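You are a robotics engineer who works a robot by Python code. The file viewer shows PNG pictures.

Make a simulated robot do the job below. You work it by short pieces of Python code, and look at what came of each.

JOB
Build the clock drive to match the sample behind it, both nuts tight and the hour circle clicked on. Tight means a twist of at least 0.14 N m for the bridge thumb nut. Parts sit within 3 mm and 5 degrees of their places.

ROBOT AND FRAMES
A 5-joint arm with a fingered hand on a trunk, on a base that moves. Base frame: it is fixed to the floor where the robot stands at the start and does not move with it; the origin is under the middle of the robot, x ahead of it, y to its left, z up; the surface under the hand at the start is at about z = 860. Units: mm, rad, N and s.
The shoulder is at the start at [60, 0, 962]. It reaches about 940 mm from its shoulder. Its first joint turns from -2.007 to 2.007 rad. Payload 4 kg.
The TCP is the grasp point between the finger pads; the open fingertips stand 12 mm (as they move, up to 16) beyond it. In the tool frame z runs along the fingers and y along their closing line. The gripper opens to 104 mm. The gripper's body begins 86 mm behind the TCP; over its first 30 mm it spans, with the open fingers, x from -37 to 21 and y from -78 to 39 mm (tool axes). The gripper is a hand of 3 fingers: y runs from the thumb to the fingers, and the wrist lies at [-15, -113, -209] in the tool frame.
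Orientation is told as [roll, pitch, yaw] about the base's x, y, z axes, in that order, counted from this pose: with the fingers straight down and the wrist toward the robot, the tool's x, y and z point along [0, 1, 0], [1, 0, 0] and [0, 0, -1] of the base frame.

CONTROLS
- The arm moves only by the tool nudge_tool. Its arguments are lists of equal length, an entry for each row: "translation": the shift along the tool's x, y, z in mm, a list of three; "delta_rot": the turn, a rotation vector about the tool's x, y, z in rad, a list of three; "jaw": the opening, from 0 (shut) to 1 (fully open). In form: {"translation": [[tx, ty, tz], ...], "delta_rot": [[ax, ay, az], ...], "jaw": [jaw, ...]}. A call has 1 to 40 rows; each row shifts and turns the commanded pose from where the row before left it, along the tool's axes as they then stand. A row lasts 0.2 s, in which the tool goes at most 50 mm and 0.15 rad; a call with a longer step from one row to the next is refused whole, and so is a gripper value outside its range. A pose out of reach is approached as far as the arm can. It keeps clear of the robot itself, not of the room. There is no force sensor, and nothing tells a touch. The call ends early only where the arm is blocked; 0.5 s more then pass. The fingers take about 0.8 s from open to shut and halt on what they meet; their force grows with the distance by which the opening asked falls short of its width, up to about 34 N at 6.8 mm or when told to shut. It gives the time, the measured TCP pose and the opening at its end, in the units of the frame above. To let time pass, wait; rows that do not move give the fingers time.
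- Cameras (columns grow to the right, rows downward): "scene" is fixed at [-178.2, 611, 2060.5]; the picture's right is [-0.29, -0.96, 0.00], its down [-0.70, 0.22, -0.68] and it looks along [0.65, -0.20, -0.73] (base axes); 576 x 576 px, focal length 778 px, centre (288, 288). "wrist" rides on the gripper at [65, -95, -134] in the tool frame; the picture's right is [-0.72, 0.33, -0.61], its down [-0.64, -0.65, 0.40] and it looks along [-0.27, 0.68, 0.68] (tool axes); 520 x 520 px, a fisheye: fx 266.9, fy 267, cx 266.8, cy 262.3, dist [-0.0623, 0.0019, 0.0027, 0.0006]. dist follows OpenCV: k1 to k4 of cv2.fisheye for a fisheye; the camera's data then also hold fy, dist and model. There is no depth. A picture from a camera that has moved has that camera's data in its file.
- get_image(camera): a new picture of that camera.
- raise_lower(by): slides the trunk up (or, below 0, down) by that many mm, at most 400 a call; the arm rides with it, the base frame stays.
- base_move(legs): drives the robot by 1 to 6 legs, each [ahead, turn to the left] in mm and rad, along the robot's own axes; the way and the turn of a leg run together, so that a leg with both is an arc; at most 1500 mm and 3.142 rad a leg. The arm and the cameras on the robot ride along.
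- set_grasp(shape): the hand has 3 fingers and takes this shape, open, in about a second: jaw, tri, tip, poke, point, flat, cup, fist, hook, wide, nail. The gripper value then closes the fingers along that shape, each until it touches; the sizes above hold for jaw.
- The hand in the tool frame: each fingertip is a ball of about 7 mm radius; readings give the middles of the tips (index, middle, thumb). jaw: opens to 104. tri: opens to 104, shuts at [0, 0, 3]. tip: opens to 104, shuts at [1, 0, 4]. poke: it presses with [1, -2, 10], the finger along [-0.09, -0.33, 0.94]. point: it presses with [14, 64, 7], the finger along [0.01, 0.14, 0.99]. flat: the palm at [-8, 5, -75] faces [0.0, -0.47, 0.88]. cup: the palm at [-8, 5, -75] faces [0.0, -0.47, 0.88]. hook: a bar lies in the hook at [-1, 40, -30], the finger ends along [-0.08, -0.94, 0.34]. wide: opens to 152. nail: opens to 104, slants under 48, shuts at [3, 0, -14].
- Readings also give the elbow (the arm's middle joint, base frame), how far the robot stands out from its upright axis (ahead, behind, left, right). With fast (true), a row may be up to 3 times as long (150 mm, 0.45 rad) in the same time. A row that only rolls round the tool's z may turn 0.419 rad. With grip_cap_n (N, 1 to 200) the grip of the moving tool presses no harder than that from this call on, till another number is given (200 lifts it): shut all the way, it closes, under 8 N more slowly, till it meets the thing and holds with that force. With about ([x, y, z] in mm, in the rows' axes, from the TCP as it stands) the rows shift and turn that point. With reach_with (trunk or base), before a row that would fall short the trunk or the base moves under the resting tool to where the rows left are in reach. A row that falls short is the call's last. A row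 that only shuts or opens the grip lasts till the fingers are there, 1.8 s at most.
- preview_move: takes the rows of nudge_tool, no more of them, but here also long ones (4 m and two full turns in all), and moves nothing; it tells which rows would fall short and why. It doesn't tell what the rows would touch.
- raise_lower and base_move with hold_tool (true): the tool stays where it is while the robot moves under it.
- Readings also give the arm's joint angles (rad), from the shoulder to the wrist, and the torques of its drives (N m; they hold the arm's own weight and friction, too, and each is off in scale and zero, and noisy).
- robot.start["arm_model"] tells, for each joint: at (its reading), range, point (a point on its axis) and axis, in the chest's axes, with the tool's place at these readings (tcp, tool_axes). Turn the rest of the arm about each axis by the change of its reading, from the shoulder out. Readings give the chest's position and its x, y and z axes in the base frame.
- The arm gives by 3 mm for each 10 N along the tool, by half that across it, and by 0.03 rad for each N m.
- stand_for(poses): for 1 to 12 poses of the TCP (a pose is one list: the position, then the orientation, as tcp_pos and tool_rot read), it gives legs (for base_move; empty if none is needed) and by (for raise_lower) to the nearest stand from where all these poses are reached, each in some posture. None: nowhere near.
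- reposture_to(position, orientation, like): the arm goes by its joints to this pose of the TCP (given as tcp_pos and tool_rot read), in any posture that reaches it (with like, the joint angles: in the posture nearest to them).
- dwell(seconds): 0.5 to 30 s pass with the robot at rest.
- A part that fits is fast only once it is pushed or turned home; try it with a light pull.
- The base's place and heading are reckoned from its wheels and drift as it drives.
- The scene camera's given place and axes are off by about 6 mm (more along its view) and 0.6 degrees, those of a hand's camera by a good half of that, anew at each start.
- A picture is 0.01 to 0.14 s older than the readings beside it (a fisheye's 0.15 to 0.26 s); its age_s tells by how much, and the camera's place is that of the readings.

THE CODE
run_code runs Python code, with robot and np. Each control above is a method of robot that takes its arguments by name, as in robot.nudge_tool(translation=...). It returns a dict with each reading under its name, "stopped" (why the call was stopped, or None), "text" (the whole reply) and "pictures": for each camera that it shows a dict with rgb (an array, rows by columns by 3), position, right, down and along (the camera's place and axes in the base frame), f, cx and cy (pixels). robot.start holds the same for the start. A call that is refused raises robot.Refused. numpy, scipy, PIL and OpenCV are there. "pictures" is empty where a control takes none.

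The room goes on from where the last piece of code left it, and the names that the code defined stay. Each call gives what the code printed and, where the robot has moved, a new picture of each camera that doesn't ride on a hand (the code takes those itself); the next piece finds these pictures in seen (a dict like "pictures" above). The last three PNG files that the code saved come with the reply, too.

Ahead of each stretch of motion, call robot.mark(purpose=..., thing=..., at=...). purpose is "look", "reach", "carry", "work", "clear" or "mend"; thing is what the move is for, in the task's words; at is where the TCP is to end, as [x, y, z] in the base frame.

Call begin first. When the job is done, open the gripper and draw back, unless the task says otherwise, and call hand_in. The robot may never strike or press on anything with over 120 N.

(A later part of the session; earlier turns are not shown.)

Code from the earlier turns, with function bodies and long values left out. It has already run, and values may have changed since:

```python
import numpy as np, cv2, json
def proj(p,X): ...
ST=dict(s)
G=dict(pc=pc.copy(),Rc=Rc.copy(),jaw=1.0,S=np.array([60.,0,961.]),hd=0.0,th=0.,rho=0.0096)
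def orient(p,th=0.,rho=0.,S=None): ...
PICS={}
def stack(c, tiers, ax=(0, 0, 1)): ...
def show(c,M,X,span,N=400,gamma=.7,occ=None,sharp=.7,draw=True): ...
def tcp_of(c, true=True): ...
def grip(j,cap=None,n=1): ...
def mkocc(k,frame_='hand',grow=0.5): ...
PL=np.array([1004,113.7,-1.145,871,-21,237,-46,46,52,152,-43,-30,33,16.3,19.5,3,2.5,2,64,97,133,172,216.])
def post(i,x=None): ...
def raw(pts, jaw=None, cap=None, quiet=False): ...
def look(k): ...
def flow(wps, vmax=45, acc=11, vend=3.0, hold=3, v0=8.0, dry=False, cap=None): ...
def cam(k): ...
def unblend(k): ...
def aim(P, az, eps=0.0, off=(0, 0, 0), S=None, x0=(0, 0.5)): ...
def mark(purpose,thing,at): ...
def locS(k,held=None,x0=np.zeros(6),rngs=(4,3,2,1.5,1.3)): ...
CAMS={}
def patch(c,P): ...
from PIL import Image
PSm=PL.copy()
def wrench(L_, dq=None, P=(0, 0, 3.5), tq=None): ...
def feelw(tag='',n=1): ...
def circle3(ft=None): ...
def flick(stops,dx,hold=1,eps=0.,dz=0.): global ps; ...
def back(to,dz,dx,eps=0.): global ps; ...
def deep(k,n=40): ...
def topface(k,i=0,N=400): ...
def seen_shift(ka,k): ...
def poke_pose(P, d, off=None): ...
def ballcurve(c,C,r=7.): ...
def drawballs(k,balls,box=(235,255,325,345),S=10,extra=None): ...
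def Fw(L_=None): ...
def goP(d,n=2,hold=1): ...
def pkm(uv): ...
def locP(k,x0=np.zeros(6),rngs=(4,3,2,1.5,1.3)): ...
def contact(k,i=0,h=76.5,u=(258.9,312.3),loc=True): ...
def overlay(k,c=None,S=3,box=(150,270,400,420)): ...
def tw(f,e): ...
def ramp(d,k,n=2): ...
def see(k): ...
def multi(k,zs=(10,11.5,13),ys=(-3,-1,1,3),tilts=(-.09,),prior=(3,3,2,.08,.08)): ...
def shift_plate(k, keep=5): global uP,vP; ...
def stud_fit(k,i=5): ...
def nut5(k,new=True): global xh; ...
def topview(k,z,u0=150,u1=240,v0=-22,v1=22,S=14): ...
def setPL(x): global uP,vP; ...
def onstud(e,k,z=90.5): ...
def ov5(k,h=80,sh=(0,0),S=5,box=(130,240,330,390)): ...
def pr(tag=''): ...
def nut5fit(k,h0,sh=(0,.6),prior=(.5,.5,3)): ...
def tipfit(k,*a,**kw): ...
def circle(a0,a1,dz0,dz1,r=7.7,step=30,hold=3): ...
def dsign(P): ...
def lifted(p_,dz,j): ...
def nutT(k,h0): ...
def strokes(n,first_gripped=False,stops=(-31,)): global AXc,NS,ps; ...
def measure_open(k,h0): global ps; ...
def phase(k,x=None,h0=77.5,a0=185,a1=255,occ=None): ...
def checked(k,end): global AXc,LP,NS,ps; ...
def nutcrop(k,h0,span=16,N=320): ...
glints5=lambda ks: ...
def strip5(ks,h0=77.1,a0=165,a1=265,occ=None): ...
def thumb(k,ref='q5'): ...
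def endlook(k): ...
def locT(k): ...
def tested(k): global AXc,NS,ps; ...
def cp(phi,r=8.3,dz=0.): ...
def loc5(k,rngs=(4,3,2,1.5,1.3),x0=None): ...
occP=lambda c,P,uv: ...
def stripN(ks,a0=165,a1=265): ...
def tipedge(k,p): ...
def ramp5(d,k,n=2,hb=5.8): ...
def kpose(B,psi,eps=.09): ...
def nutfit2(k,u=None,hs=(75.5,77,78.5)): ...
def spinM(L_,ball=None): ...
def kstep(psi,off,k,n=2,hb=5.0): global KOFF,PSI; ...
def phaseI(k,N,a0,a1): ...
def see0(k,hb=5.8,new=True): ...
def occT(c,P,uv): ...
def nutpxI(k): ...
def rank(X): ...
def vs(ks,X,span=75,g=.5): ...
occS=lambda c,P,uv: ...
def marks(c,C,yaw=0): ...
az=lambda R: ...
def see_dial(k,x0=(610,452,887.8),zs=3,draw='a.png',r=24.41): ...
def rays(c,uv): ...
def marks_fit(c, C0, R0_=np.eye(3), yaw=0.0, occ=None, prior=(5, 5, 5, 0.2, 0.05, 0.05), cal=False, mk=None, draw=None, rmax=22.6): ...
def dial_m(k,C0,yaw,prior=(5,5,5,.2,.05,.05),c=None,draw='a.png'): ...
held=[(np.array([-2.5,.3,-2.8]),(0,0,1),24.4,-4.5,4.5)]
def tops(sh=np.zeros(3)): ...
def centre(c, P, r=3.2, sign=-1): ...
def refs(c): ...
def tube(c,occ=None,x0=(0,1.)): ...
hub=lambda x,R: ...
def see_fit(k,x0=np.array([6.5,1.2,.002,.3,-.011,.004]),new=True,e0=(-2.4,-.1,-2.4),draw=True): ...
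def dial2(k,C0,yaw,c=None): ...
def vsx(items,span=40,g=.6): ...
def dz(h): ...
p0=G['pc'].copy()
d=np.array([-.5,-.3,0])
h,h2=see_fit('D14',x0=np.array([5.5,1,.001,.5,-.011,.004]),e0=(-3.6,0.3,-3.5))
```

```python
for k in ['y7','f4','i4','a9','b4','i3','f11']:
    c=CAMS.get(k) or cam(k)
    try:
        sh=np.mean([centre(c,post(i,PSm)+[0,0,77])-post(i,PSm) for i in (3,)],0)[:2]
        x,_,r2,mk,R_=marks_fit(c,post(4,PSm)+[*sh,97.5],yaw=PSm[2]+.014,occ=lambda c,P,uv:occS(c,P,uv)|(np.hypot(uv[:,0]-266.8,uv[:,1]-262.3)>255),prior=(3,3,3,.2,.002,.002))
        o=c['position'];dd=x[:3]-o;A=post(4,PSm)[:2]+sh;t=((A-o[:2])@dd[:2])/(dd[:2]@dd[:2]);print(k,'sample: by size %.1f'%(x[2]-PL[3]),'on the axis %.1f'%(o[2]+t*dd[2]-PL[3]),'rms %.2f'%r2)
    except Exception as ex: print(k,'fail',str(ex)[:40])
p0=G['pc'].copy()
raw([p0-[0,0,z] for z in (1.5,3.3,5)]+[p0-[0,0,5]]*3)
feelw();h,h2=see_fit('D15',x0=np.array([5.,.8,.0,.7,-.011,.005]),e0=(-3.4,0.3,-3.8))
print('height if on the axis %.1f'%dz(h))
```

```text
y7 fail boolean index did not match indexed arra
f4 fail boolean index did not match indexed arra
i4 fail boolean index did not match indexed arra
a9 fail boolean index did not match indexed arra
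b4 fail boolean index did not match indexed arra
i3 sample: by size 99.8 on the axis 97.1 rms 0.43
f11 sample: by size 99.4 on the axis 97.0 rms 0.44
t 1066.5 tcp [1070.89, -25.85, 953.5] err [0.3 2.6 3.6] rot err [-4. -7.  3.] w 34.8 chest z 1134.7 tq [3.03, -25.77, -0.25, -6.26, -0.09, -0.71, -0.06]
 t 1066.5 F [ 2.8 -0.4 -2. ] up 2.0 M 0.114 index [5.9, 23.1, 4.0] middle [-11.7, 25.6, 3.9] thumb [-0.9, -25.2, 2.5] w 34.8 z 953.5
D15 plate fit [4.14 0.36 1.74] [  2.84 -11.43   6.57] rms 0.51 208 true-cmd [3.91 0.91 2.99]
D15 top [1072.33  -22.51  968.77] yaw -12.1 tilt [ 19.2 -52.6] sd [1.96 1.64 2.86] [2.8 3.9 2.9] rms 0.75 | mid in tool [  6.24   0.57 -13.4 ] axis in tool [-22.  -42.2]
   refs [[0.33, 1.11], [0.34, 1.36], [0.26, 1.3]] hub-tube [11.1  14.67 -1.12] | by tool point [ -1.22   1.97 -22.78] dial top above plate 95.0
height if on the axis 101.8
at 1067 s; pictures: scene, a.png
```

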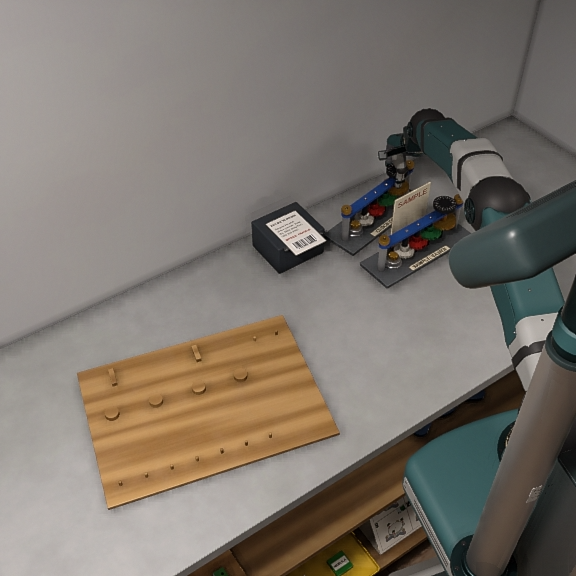

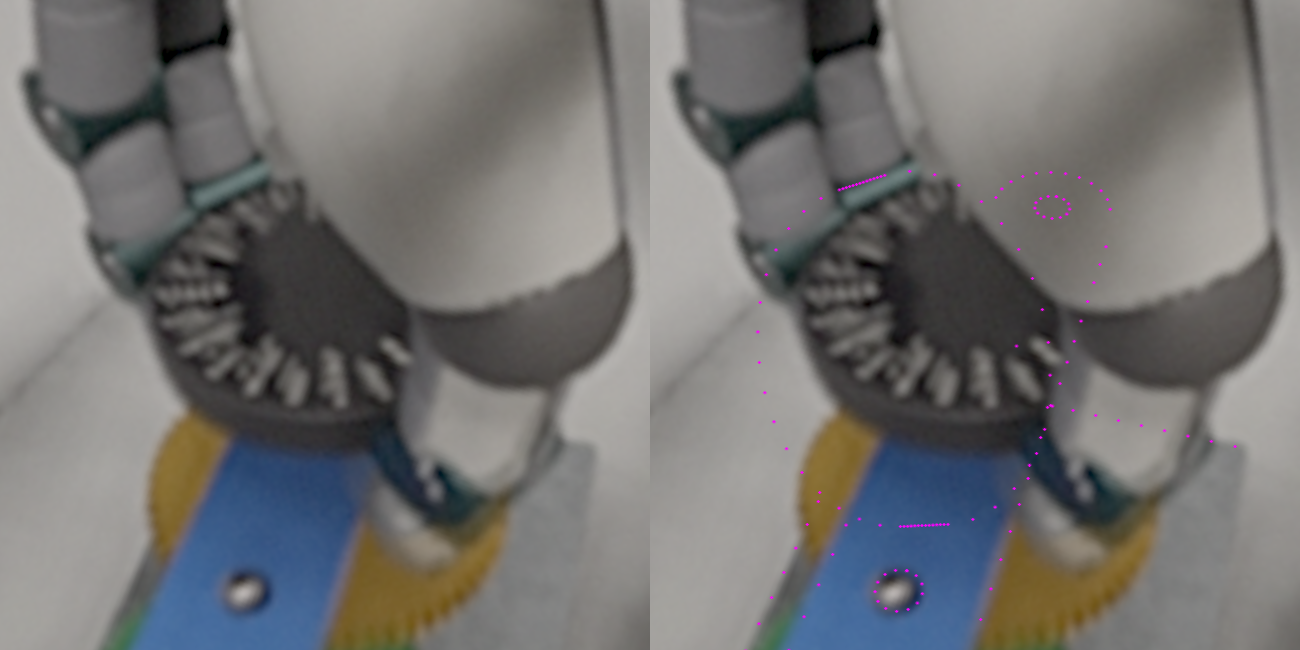

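```python
look('D16');unblend('D16');feelw()
def see_on(k,x0=np.array([4.5,.6,.002,1,-.011,.005]),new=False,z=98,yaw=None,held_=None,draw='a.png'):
    if new: look(k);unblend(k)
    c,M,occ=locS(k,held=held_,x0=x0);rf=refs(c);A=post(4)+np.r_[rf[1:].mean(0)+[-.35,.45],0]
    if yaw is None:
        oc=mkocc(k,'world',2.5);best=[]
        for y_ in np.radians(np.arange(0,30,3.)):
            for z_ in (z-2,z,z+2,z+4):
                a=np.radians(np.arange(0,360,30.))+y_;pts=lambda a,r:A+np.c_[r*np.cos(a),r*np.sin(a),z_+0*a];P1,P2=np.vstack([pts(a,15.5),pts(a,20),pts(a+np.pi/12,20)]),np.vstack([pts(a+np.pi/12,15),pts(a+np.pi/24,20),pts(a-np.pi/24,20)])
                ok=~oc(c,P1,proj(c,P1))&~oc(c,P2,proj(c,P2));best.append(((patch(c,P1).reshape(-1,3).sum(1)-patch(c,P2).reshape(-1,3).sum(1))[ok].mean(),y_,z_))
        _,yaw,z=max(best)
    x,sd,r2,mk,R_=marks_fit(c,A+[0,0,z],yaw=yaw,occ=mkocc(k,'world',2.5),prior=(1,1,3,.2,.02,.02))
    o=c['position'];dd=x[:3]-o;t=((A[:2]-o[:2])@dd[:2])/(dd[:2]@dd[:2]);Q=o+t*dd
    print(k,'by size %.1f'%(x[2]-PL[3]),'on the axis %.1f'%(Q[2]-PL[3]),'side %.2f'%np.linalg.norm(Q[:2]-A[:2]),'marks vs plate %.1f'%(np.degrees(x[3]-PL[2])%30),'tilt',np.degrees(x[4:]).round(1),'rms %.2f'%r2,'refs',rf[1:].mean(0).round(2))
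    if draw:
        Md=stack(Q,[(24.4,-9.07,0,'Tbs')],ax=R_[:,2]);T=post(4)+[0,0,90]
        Image.fromarray(np.hstack([show(c,Md,T,100,650,gamma=.55,draw=False),show(c,Md+[m for m in M if isinstance(m,np.ndarray)],T,100,650,gamma=.55)])).save(draw)
    return Q[2]-PL[3]
for k in ['D12','D13','D14']: see_on(k,held_=held,draw=None)
see_on('D16',held_=held)
```

```text
t 1066.5 F [ 2.8 -0.4 -2. ] up 2.0 M 0.114 index [5.9, 23.1, 4.0] middle [-11.7, 25.6, 3.9] thumb [-0.9, -25.2, 2.5] w 34.8 z 953.5
D12 plate fit [ 4.32  1.23 -0.39] [ -0.05 -12.32   2.06] rms 0.51 216 true-cmd [ 3.68 -0.12  5.08]
D12 by size 98.7 on the axis 99.1 side 0.63 marks vs plate 11.0 tilt [-1.7 -0.1] rms 0.27 refs [0.06 1.38]
D13 plate fit [5.89 0.89 1.38] [  2.66 -10.05   4.55] rms 0.49 214 true-cmd [4.25 0.16 9.38]
D13 by size 99.7 on the axis 98.9 side 0.42 marks vs plate 10.2 tilt [-1.3  0.4] rms 0.29 refs [0.39 1.24]
D14 plate fit [4.66 0.72 0.98] [ -0.84 -10.79   5.21] rms 0.51 216 true-cmd [ 4.06  0.56 13.85]
D14 by size 98.7 on the axis 97.9 side 0.23 marks vs plate 10.3 tilt [-0.6 -0.2] rms 0.28 refs [0.2 1.3]
D16 plate fit [ 4.65 -0.83  0.89] [  0.09 -11.45   6.28] rms 0.49 207 true-cmd [4.54 0.09 2.21]
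D16 by size 101.8 on the axis 98.8 side 0.04 marks vs plate 21.1 tilt [0.4 1.1] rms 0.28 refs [0.44 1.24]
at 1067 s; pictures: a.png
```

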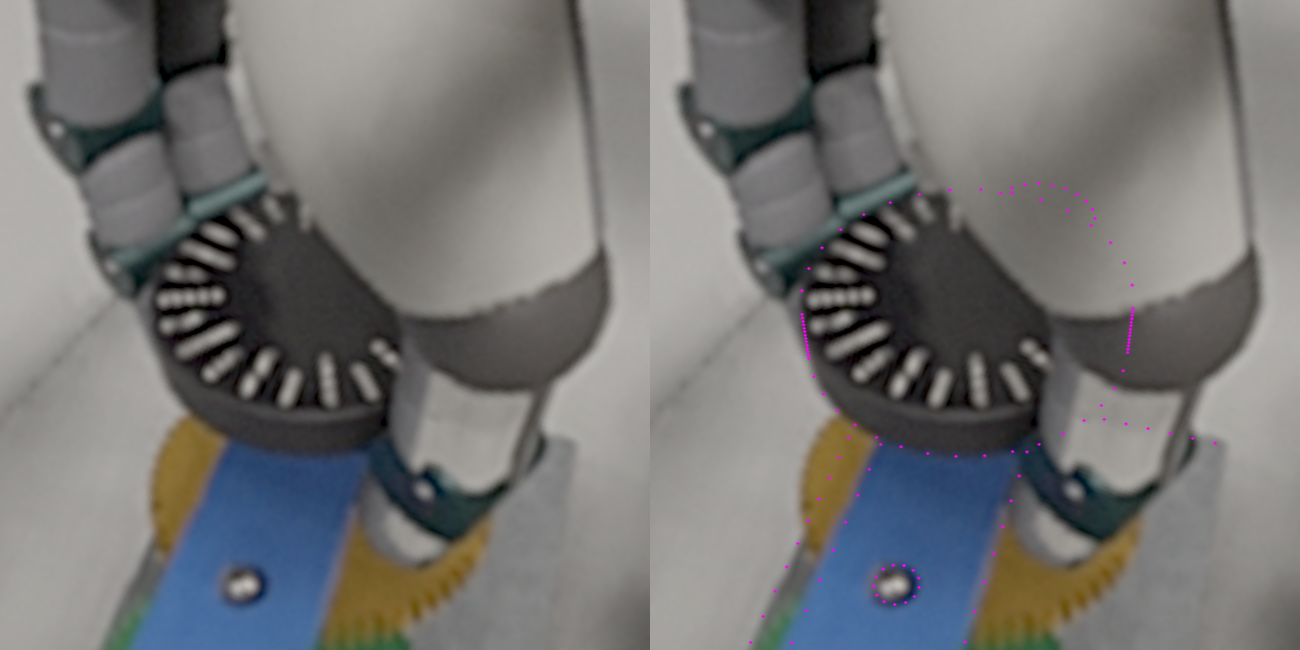

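```python
p0=G['pc'].copy();pa=np.array([p0[0]+.5,p0[1]-1.5,989.])
mark('mend','hour circle (let go to press on its top)',pa)
raw([p0+[0,-1,0]],jaw=.64,quiet=True);raw([G['pc']]*2,quiet=True);feelw()
assert ST['gripper_width']>60
flow([[*pa,0,0,.64]],vmax=14,v0=5,acc=4,vend=4,hold=3)
feelw();see_on('D17',new=True)
```

```text
t 1068.2 F [ 0.1 -0.2 -0.1] up 0.1 M -0.031 index [5.7, 40.2, 4.1] middle [-11.1, 40.0, 3.4] thumb [0.4, -41.3, 3.3] w 65.6 z 951.5
t 1069.9 tcp [1070.02, -29.76, 990.0] err [-1.1  0.2  1. ] rot err [-1. -6.  1.] w 65.9 chest z 1134.7 tq [0.67, -26.64, -0.28, -7.02, -0.12, -0.88, -0.05]
 t 1069.9 F [-0.1 -0.4 -0.6] up 0.6 M -0.024 index [5.7, 40.2, 4.1] middle [-11.1, 40.0, 3.4] thumb [0.4, -41.3, 3.3] w 65.9 z 990.0
D17 plate fit [5.45 0.82 0.4 ] [  1.66 -11.63   2.45] rms 0.52 246 true-cmd [3.52 0.28 1.88]
D17 by size 99.4 on the axis 98.3 side 0.03 marks vs plate 21.5 tilt [0.4 0.3] rms 0.30 refs [0.02 1.34]
at 1070 s; pictures: scene, a.png
```

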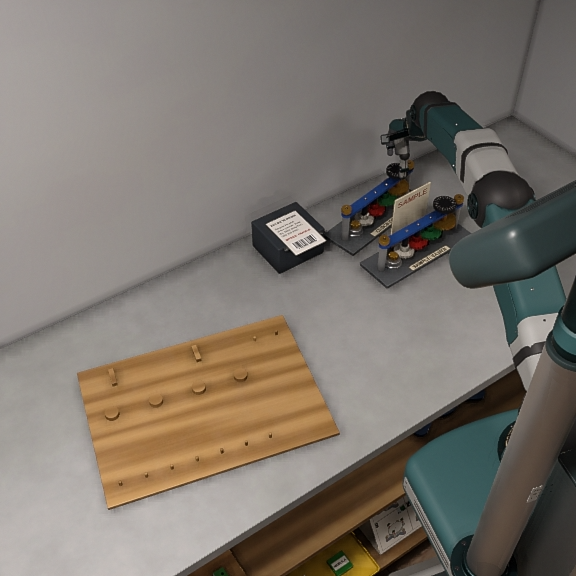

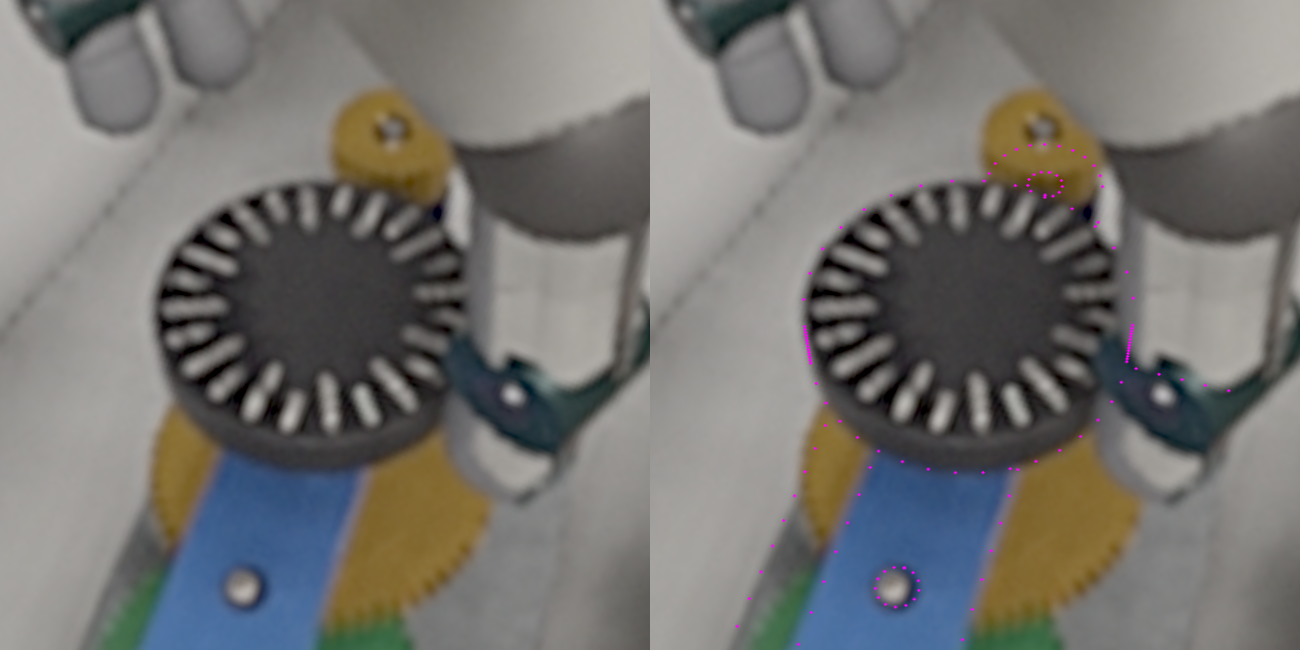

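```python
c=CAMS['D17'];tp,tR=tcp_of(c);A=post(4)+np.r_[refs(c)[1:].mean(0)+[-.35,.45],98.3];print('dial top in tool',(tR.T@(A-tp)).round(1))
d=A-(tp+tR@[-1.5,1.,10.7]);print(d.round(1))
PT0=G['pc']+d
mark('work','hour circle (press home)',PT0-[0,0,20])
p0=G['pc'].copy();dd=np.r_[d[:2],0]
raw([[*(p0+dd*f),0,0,j_] for f,j_ in ((.3,.42),(.6,.2),(.9,0),(1,0),(1,0))]+[[*(PT0+[0,0,z]),0,0,0] for z in (4,0,-4,-9,-13.5,-13.5,-13.5,-13.5)],cap=200)
feelw();see_on('D18',new=True)
```

```text
dial top in tool [-2.   0.4 18.8]
[-0.6 -0.5 -8.1]
t 1074.7 tcp [1070.72, -29.65, 980.6] err [ 0.2  0.7 13.2] rot err [ -0. -18.  -0.] w 0.1 chest z 1136.1 tq [-0.29, -14.35, -0.18, 0.49, -0.12, 1.3, -0.2]
 t 1074.7 F [ -1.2   1.8 -15.6] up 15.6 M -0.062 index [6.4, 0.9, 3.5] middle [-9.8, 1.4, 1.6] thumb [-1.4, 0.3, 0.5] w 0.1 z 980.6
D18 plate fit [6.06 0.25 0.04] [ -0.44 -10.64   4.37] rms 0.52 242 true-cmd [ 4.99 -0.58 13.47]
D18 by size 98.9 on the axis 98.1 side 0.60 marks vs plate 21.5 tilt [-0.7  0.6] rms 0.29 refs [0.   1.18]
at 1075 s; pictures: scene, a.png
```

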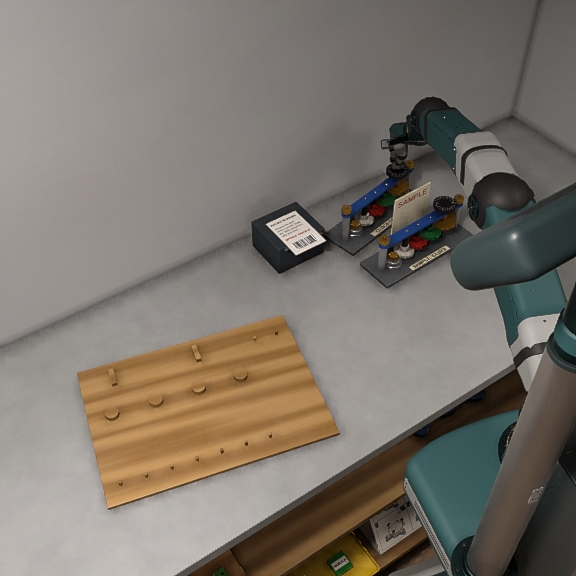

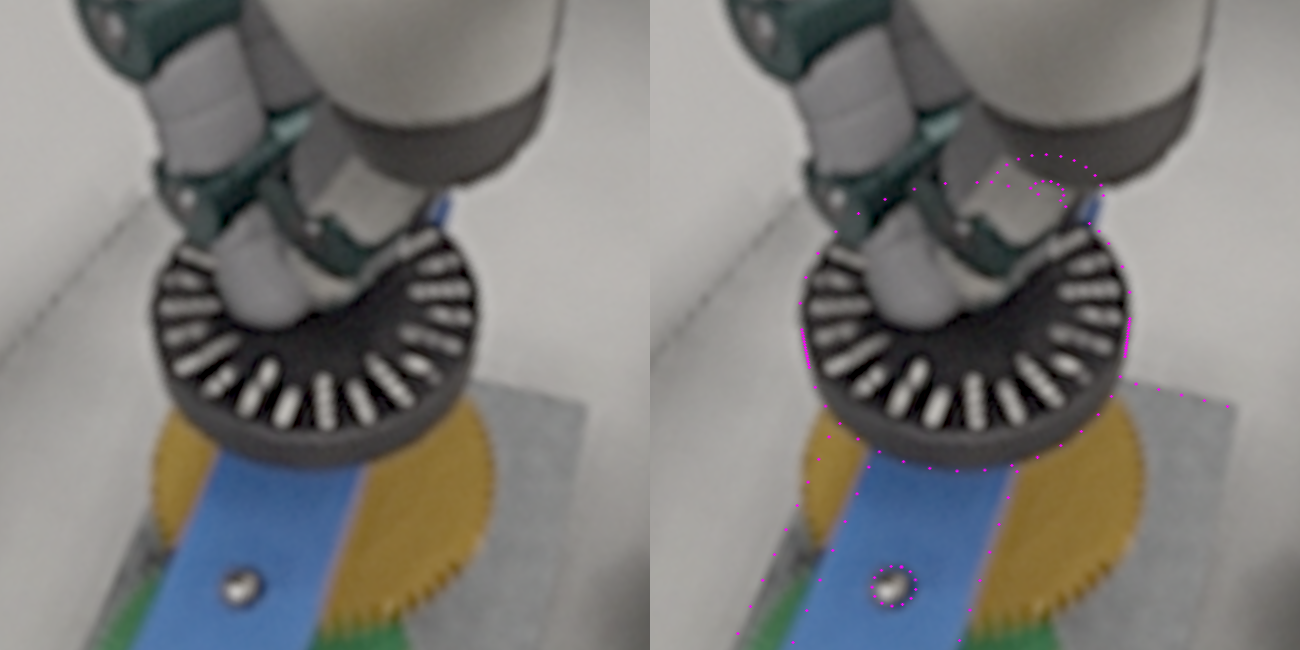

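```python
raw([PT0-[0,0,z] for z in (16.5,19.5,22,22,22,22)])
feelw();see_on('D19',new=True)
ms=[wrench(ST,P=(x_,1,10))[1] for x_ in (-9,-3,3)];print('load at x=%.1f'%np.polyval(np.polyfit(ms,[-9,-3,3],1),0))
c=CAMS['D19'];tp,tR=tcp_of(c);A=post(4)+np.r_[refs(c)[1:].mean(0)+[-.35,.45],98.];print('dial top in tool',(tR.T@(A-tp)).round(1))
```

```text
t 1076.0 tcp [1071.43, -30.15, 979.0] err [ 0.9  0.2 20.1] rot err [ -1. -28.  -0.] w 0.1 chest z 1135.8 tq [-0.83, -4.39, -0.24, 5.97, -0.09, 2.92, -0.28]
 t 1076.0 F [ -1.9   3.1 -27.2] up 27.2 M -0.042 index [6.2, 0.5, 2.9] middle [-9.8, 1.4, 1.6] thumb [-1.4, 0.3, 0.5] w 0.1 z 979.0
D19 plate fit [ 5.18 -0.05 -0.44] [  1.12 -10.51   4.89] rms 0.53 245 true-cmd [ 5.73 -0.59 21.5 ]
D19 by size 98.4 on the axis 97.9 side 0.34 marks vs plate 22.0 tilt [-0.6  0.5] rms 0.31 refs [0.29 1.29]
load at x=2.3
dial top in tool [-1.  -1.2  8.6]
at 1076 s; pictures: scene, a.png
```

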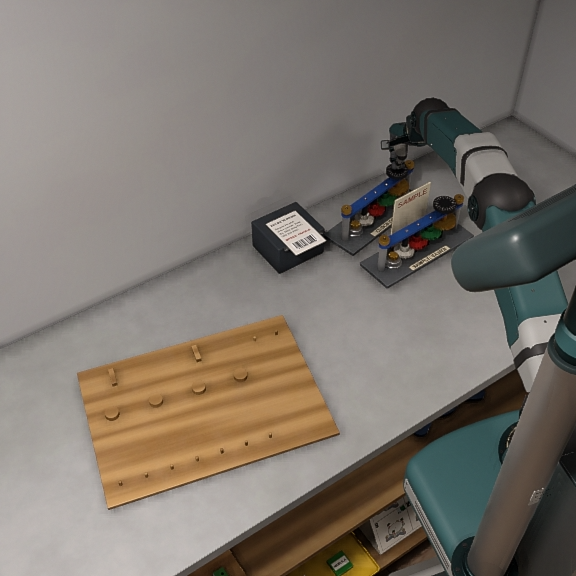

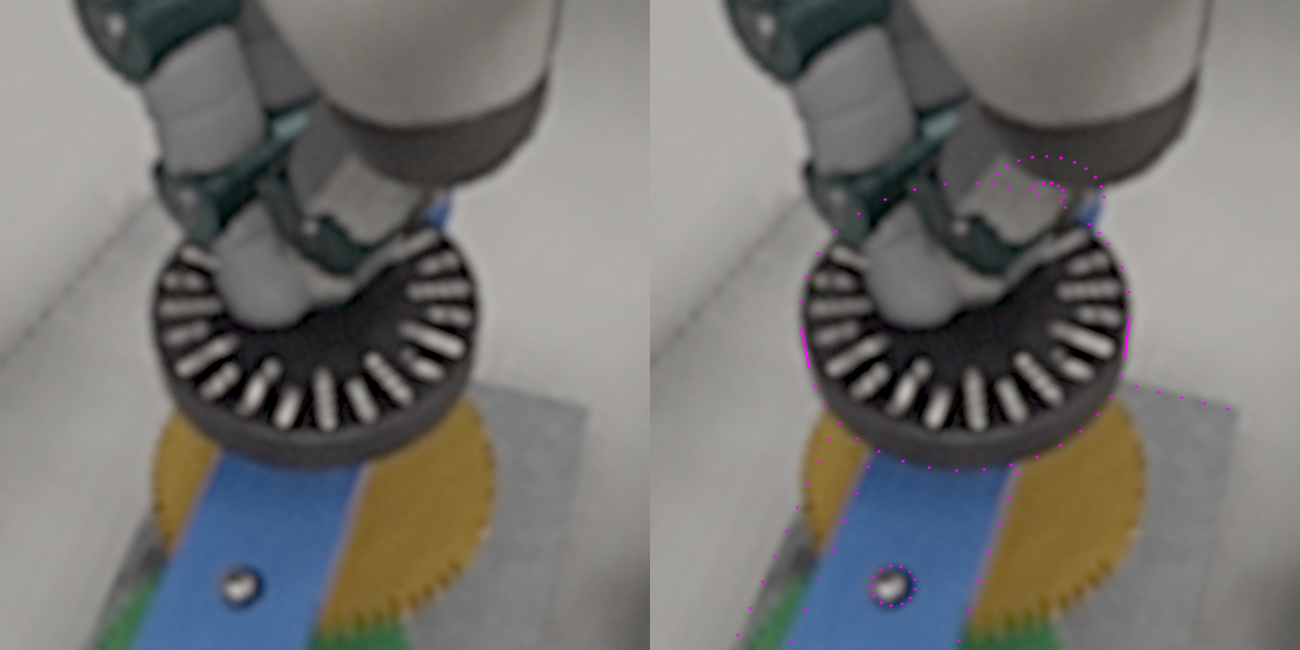

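```python
pg=np.array([1071.1,-30.0,967.6]);Rg=orient(pg,0,0);DG=np.array([-2.2,.4,2.4]);CD=pg+Rg@DG;AZD=np.arctan2(Rg[1,1],Rg[0,1])
def dpose(psi,z=0):
    p,th,rho,R=aim(CD+[0,0,z],AZD+np.radians(psi),0.,DG,x0=(0,-np.radians(psi)*1.15));return np.array([*p,th,rho])
r0=dpose(-4.5);print(r0,dpose(4.5))
mark('reach','hour circle (light pull)',r0[:3])
rows=[[*(PT0+[0,0,z]),0,0,0] for z in (-17,-9,-1,6)]
top=dpose(-4.5,21.5);a=np.r_[PT0+[0,0,6],0,0]
rows+=[[*(a+(top-a)*f),j_] for f,j_ in ((.5,.2),(.8,.42),(1,.64),(1,.64),(1,.64))]
raw(rows,quiet=True);print(ST['gripper_width']);assert ST['gripper_width']>60
raw([[*dpose(-4.5,z),.64] for z in (16,9,4,1,0,0,0,0)]);feelw()
see_on('D20',new=True,held_=held)
c=CAMS['D20'];tp,tR=tcp_of(c);A=post(4)+np.r_[refs(c)[1:].mean(0)+[-.35,.45],93.4];print('dial mid in tool',(tR.T@(A-tp)).round(1))
```

```text
[1071.25  -30.13  967.72    0.      0.09] [1070.93  -29.89  967.47    0.     -0.09]
66.7
t 1079.9 tcp [1069.02, -29.57, 970.0] err [-2.2  0.6  2.3] rot err [ 0. -3.  2.] w 67.3 chest z 1135.3 tq [0.62, -27.04, -0.18, -7.14, -0.09, -0.87, -0.07]
 t 1079.9 F [-0.1 -0.   0. ] up -0.0 M -0.047 index [5.9, 39.8, 4.8] middle [-10.4, 40.2, 4.1] thumb [-0.1, -41.3, 3.2] w 67.3 z 970.0
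D20 plate fit [5.14 0.03 0.31] [  1.09 -10.68   3.56] rms 0.50 211 true-cmd [ 3.13 -0.15  2.12]
D20 by size 99.0 on the axis 98.7 side 0.11 marks vs plate 22.3 tilt [-0.4  0.4] rms 0.31 refs [0.08 1.45]
dial mid in tool [-1.4  0.8  2.6]
at 1080 s; pictures: scene, a.png
```

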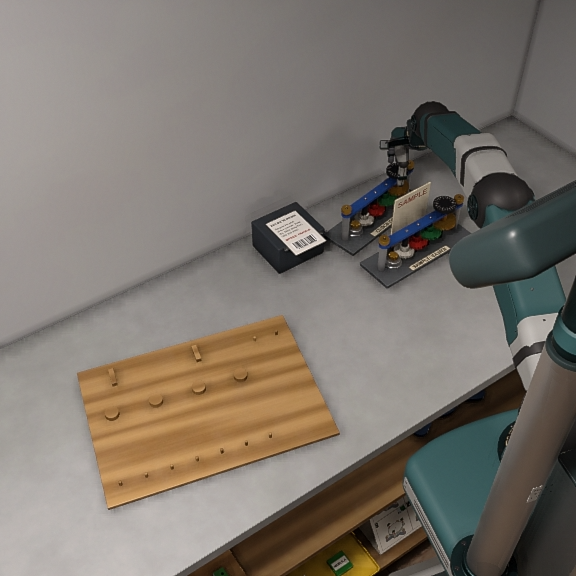

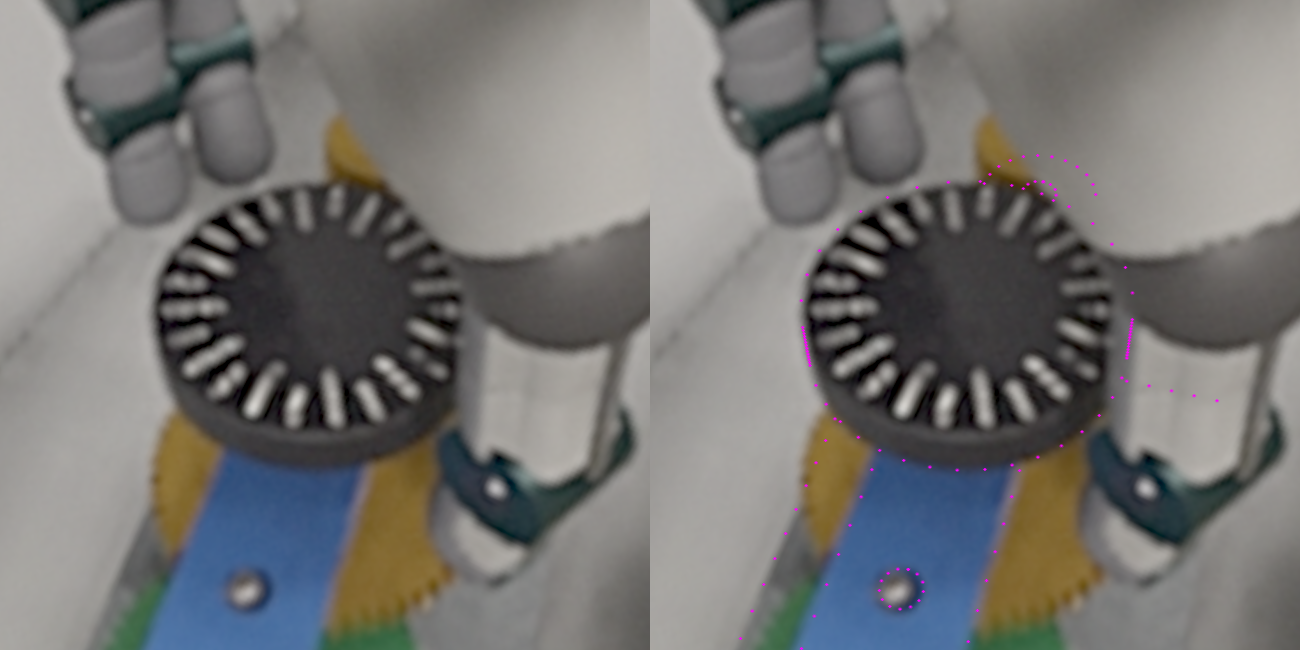

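```python
mark('work','hour circle (light pull)',dpose(-4.5,5.5)[:3])
grip(.36,cap=9);raw([[*dpose(-4.5,z),.36] for z in (0,1.5,3.5,5.5,5.5,5.5,5.5)]);feelw()
see_on('D21',new=True,held_=held)
```

```text
grip t 1081.0 w 44.9 [[5.9, 28.9, 3.5], [-11.3, 28.9, 3.4], [0.4, -30.3, 3.0]]
t 1082.6 tcp [1070.92, -29.55, 974.1] err [-0.3  0.6  0.9] rot err [ 0. -4.  2.] w 44.0 chest z 1135.3 tq [0.74, -26.73, -0.27, -7.15, -0.11, -0.9, -0.02]
 t 1082.6 F [-0.1 -0.4 -0.3] up 0.3 M 0.017 index [5.9, 28.9, 3.5] middle [-11.2, 28.1, 4.3] thumb [0.4, -30.3, 3.0] w 44.0 z 974.1
D21 plate fit [ 5.27  1.29 -1.46] [  0.03 -14.21   3.01] rms 0.50 218 true-cmd [4.15 0.05 1.98]
D21 by size 104.1 on the axis 104.8 side 0.79 marks vs plate 22.5 tilt [-0.8  0.2] rms 0.31 refs [-0.06  1.38]
at 1083 s; pictures: scene, a.png
```

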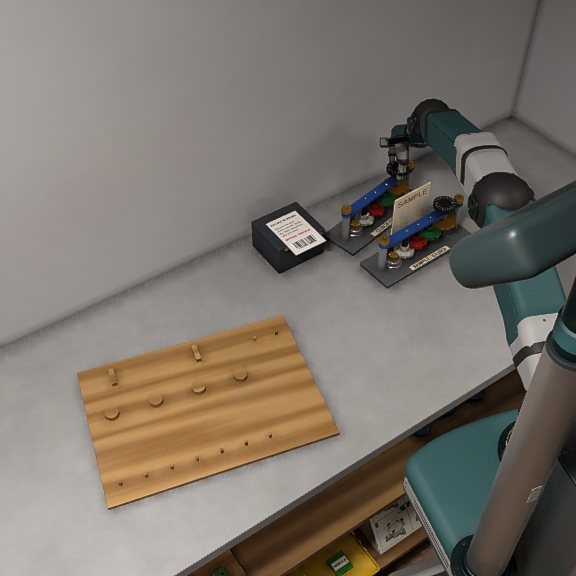

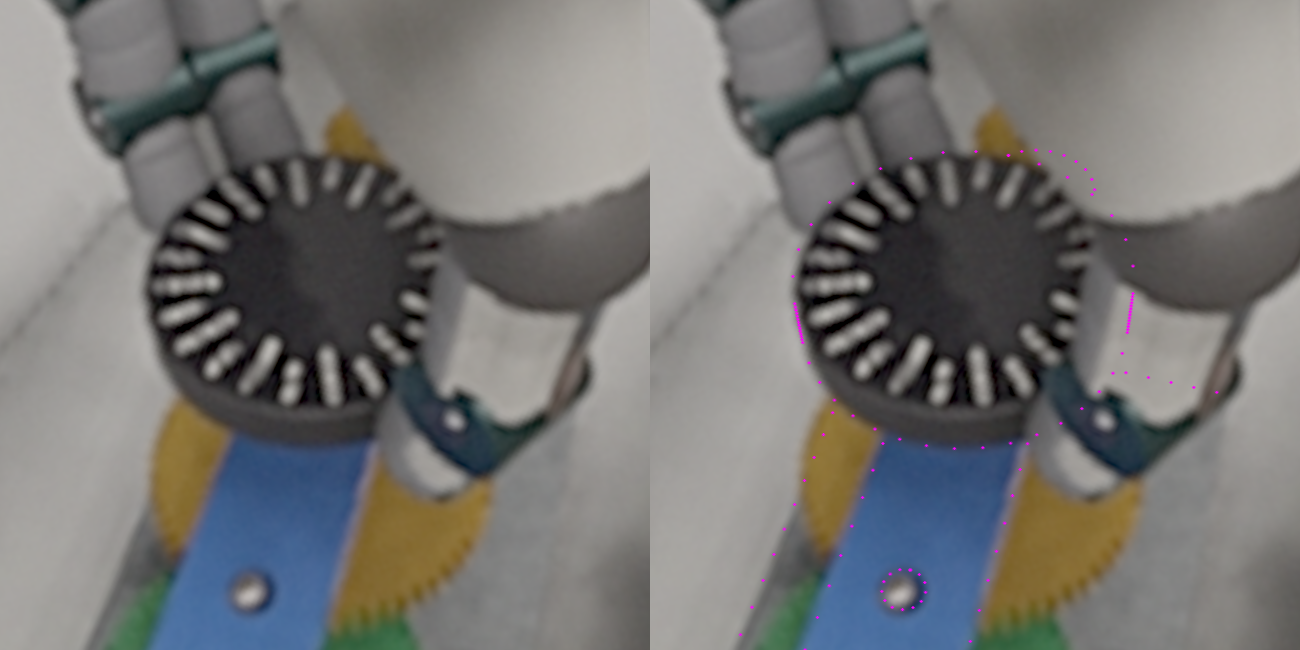

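```python
mark('mend','hour circle (lift clear and press home again)',dpose(-4.5,0)[:3])
raw([[*dpose(-4.5,z),.36] for z in (9,14,18.5,20,17.5,14,12,12,12,12)]);feelw()
def see_fit2(k,x0=np.array([5.2,.6,.001,.3,-.011,.004]),e0=(-1.8,0.5,-2.)):
    look(k);unblend(k);c,M,occ=locS(k,held=held,x0=x0);tp,tR=tcp_of(c)
    x,e,tR,R=dial_m(k,tp+tR@np.array(e0),PL[2]+np.radians(22.5),c=c,draw=None,prior=(2,2,2,.2,.05,.05))
    rf=refs(c);T=post(4)+np.r_[rf[1:].mean(0)+[-.35,.45],88.5];h=x[:3]-R[:,2]*19-T;print('   hub-tube',h.round(2),'dial top %.1f'%(x[2]-PL[3]),'true tcp z %.1f'%tp[2],'refs',rf[1:].mean(0).round(2))
    return h,x,tp
h,x,tp=see_fit2('D22')
for k in ['D20','D21']: print(k,'true tcp z %.2f'%tcp_of(CAMS[k])[0][2])
```

```text
t 1084.7 tcp [1069.52, -28.86, 980.8] err [-1.7  1.3  1.1] rot err [ 0. -3.  2.] w 44.0 chest z 1135.3 tq [0.76, -27.22, -0.28, -7.21, -0.13, -0.87, -0.02]
 t 1084.7 F [-0.   0.1  0.3] up -0.3 M 0.020 index [5.9, 28.9, 3.5] middle [-11.2, 28.1, 4.3] thumb [0.4, -30.3, 3.0] w 44.0 z 980.8
D22 plate fit [4.39 1.   0.28] [  0.36 -12.62   4.15] rms 0.50 224 true-cmd [2.81 0.57 2.5 ]
D22 top [1074.54  -31.27  984.73] yaw -38.7 tilt [-0.5  0.3] sd [0.44 0.42 0.7 ] [0.1 0.4 0.3] rms 0.30 | mid in tool [-1.71  0.8   1.95] axis in tool [3.1 0.4]
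   hub-tube [-0.28  0.55  3.41] dial top 110.9 true tcp z 982.2 refs [-0.12  1.21]
D20 true tcp z 969.84
D21 true tcp z 975.20
at 1085 s; pictures: scene
```

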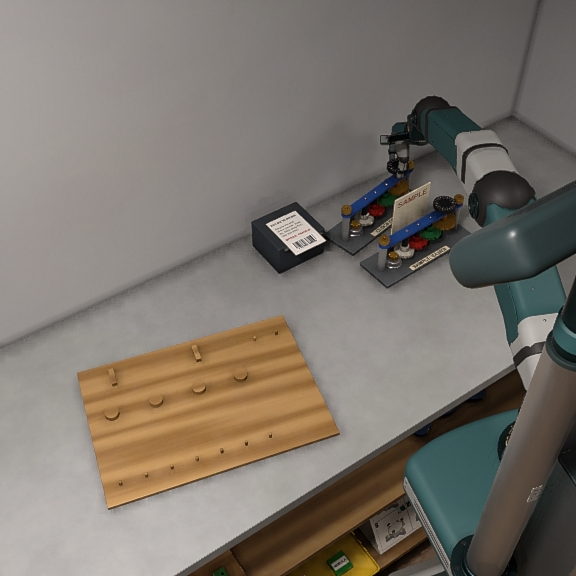

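```python
raw([[*dpose(-4.5,z),.36] for z in (10.8,9.3,7.7,6,6,6)]);f=feelw()
if f[4]<1.5:
    raw([[*dpose(-4.5,z),.36] for z in (3.5,1,-1.5,-3,-3,-3,-3)]);feelw()
see_on('D23',new=True,held_=held,z=98 if f[4]<1.5 else 106)
```

```text
t 1086.0 tcp [1069.23, -30.17, 977.3] err [-2.  -0.   3.6] rot err [ 0. -4.  2.] w 44.0 chest z 1135.4 tq [0.85, -25.36, -0.14, -5.79, -0.11, -0.55, -0.07]
 t 1086.0 F [ 0.3  0.1 -2.5] up 2.5 M 0.002 index [5.9, 28.9, 3.5] middle [-11.2, 28.1, 4.3] thumb [0.4, -30.3, 3.0] w 44.0 z 977.3
D23 plate fit [ 4.81  0.9  -0.11] [  1.35 -12.71   2.23] rms 0.50 219 true-cmd [ 2.71 -0.76  4.4 ]
D23 by size 108.6 on the axis 107.5 side 0.71 marks vs plate 22.3 tilt [-0.1  0.4] rms 0.32 refs [-0.05  1.29]
at 1086 s; pictures: scene, a.png
```

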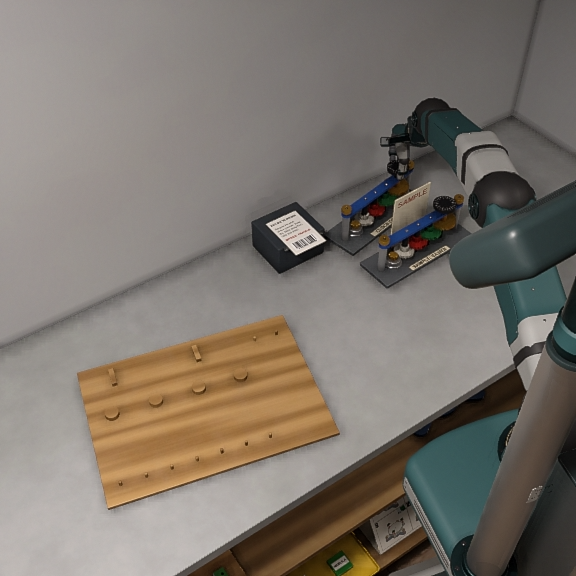

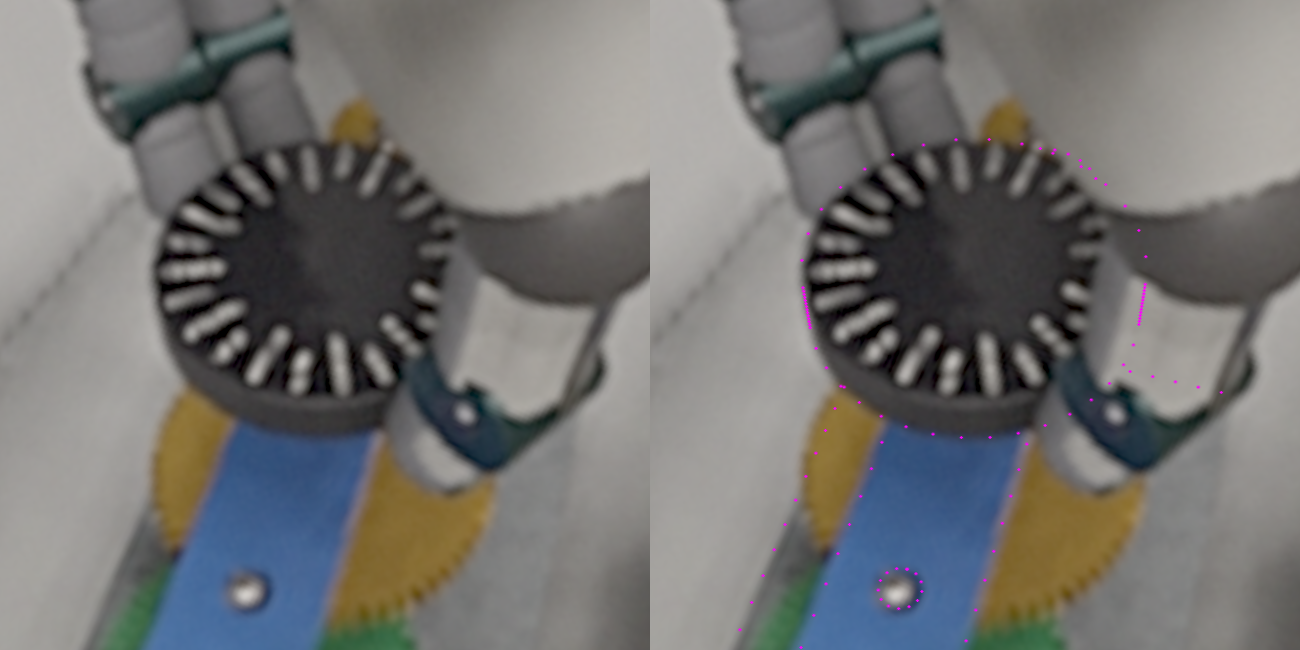

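```python
sh=np.array([1.1,1.3,0]);CD0=CD.copy()
raw([[*(dpose(-4.5,6-.6*f)+np.r_[sh*f,0,0]),.36] for f in (.35,.7,1,1,1,1)]);f=feelw()
CD=CD0+sh
see_on('D24',new=True,held_=held,z=105,yaw=PL[2]+np.radians(22.3))
```

```text
t 1087.3 tcp [1070.52, -29.55, 977.7] err [-1.8 -0.7  4.6] rot err [ 0. -4. -0.] w 43.6 chest z 1135.2 tq [-0.19, -23.52, -0.21, -5.37, -0.12, -0.48, -0.03]
 t 1087.3 F [-1.  -0.5 -4.4] up 4.3 M 0.004 index [5.9, 28.9, 3.5] middle [-11.2, 28.1, 4.3] thumb [0.4, -30.3, 3.0] w 43.6 z 977.7
D24 plate fit [ 5.3   0.8  -0.11] [  1.7 -11.7   4.4] rms 0.51 220 true-cmd [ 2.23 -1.51  4.6 ]
D24 by size 108.6 on the axis 107.1 side 0.20 marks vs plate 22.3 tilt [-0.7  0.1] rms 0.33 refs [0.11 1.26]
at 1087 s; pictures: scene, a.png
```

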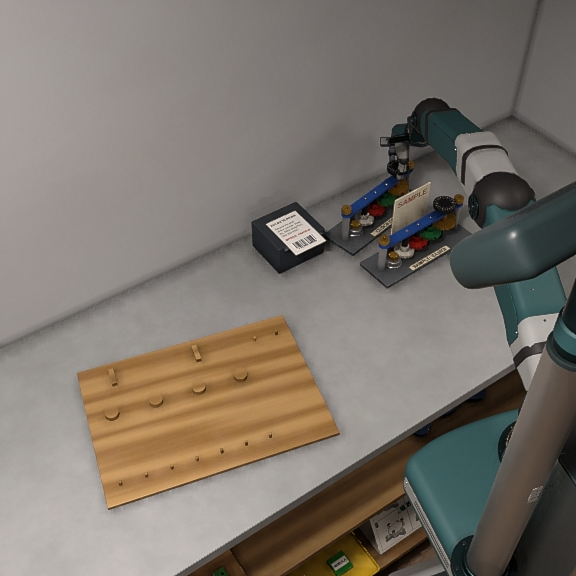

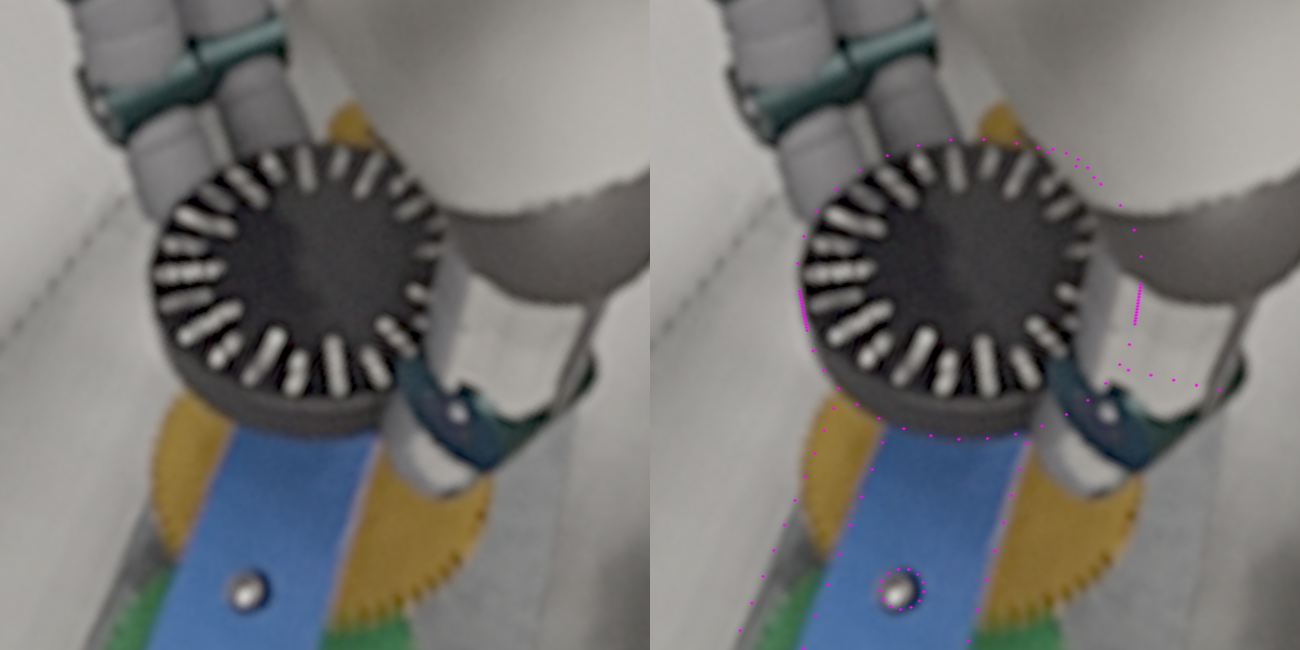

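```python
def offs(k,z,yaw):
    c=CAMS[k];rf=refs(c);A=post(4)+np.r_[rf[1:].mean(0)+[-.35,.45],0]
    x,sd,r2,mk,R_=marks_fit(c,A+[0,0,z+.6],yaw=PL[2]+np.radians(yaw),occ=mkocc(k,'world',2.5),prior=(1,1,3,.2,.02,.02))
    o=c['position'];dd=x[:3]-o;Q=o+dd*(PL[3]+z-o[2])/dd[2];hb_=Q-R_[:,2]*19-A
    print(k,'size %.1f'%(x[2]-PL[3]),'top',(Q-A)[:2].round(2),'hub',hb_[:2].round(2),'tilt',np.degrees(x[4:]).round(1),'F',wrench(PICS[k]['st'])[0].round(1))
for k in ['D5','D6','D7','D8','D9','D10']: offs(k,107.8,10.5)
for k in ['D23','D24']: offs(k,107.8,22.3)
print('seated')
for k in ['D12','D13','D14']: offs(k,98.4,10.5)
for k in ['D17','D18','D19','D20']: offs(k,98.4,22)
```

```text
D5 size 108.6 top [ 1.46 -1.42] hub [ 1.09 -1.18] tilt [0.7 1.1] F [ 0.3 -0.2 -9.8]
D6 size 109.0 top [ 0.75 -0.75] hub [ 0.37 -0.46] tilt [0.9 1.1] F [-0.3  0.3 -7.5]
D7 size 108.7 top [ 0.7  -0.84] hub [ 0.32 -0.47] tilt [1.1 1.1] F [-0.1  0.2 -8. ]
D8 size 108.2 top [ 1.16 -1.  ] hub [ 0.99 -0.97] tilt [0.1 0.5] F [ 0.1 -0.7 -7.5]
D9 size 107.7 top [ 1.06 -1.72] hub [ 0.9  -1.47] tilt [0.8 0.5] F [  0.6  -0.  -12.6]
D10 size 108.2 top [ 0.25 -1.13] hub [ 0.19 -0.93] tilt [0.6 0.2] F [-0.9  1.7 -5.1]
D23 size 108.6 top [-0.71 -0.3 ] hub [-0.82 -0.34] tilt [-0.1  0.4] F [ 0.3  0.1 -2.5]
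D24 size 108.6 top [-0.57  0.29] hub [-0.6   0.07] tilt [-0.7  0.1] F [-1.  -0.5 -4.4]
seated
D12 size 98.7 top [0.88 0.03] hub [ 0.92 -0.53] tilt [-1.7 -0.1] F [-1.1 -1.3 -5. ]
D13 size 99.7 top [ 0.62 -0.01] hub [ 0.49 -0.43] tilt [-1.3  0.4] F [  0.   -1.  -10.7]
D14 size 98.7 top [-0.21  0.53] hub [-0.14  0.31] tilt [-0.6 -0.2] F [  0.3   0.6 -16.4]
D17 size 99.4 top [-0.06  0.02] hub [-0.15  0.15] tilt [0.4 0.3] F [-0.1 -0.4 -0.6]
D18 size 98.9 top [0.25 0.58] hub [0.06 0.36] tilt [-0.7  0.6] F [ -1.2   1.8 -15.6]
D19 size 98.4 top [-0.06  0.52] hub [-0.23  0.32] tilt [-0.6  0.5] F [ -1.9   3.1 -27.2]
D20 size 99.0 top [ 0.24 -0.08] hub [ 0.11 -0.22] tilt [-0.4  0.4] F [-0.1 -0.   0. ]
at 1087 s; pictures: none, as the robot has not moved
```

```python
sh=np.array([1.6,.1,0]);CD0=CD.copy()
raw([[*(dpose(-4.5,5.4)+np.r_[sh*f,0,0]),.36] for f in (.3,.6,.85,1,1,1,1)]);f=feelw()
CD=CD0+sh
see_on('D25',new=True,held_=held,z=105,yaw=PL[2]+np.radians(22.3));offs('D25',107.8,22.3)
```

```text
t 1088.8 tcp [1071.92, -29.04, 973.9] err [-2.  -0.3  0.8] rot err [-1. -3.  1.] w 43.1 chest z 1135.2 tq [0.05, -28.28, -0.14, -8.09, -0.08, -1.44, 0.03]
 t 1088.8 F [-1.1 -2.2  0.8] up -0.8 M -0.011 index [6.2, 27.8, 4.7] middle [-11.2, 28.1, 4.3] thumb [0.1, -31.5, 2.6] w 43.1 z 973.9
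D25 plate fit [ 5.88  0.6  -0.76] [  1.83 -12.38   3.44] rms 0.52 225 true-cmd [ 2.34 -1.25  2.16]
D25 by size 105.4 on the axis 104.8 side 1.38 marks vs plate 21.9 tilt [-2.2  0.5] rms 0.26 refs [-0.09  1.35]
D25 size 105.4 top [-0.82  2.78] hub [-1.    2.05] tilt [-2.2  0.5] F [-1.1 -2.2  0.8]
at 1089 s; pictures: scene, a.png
```

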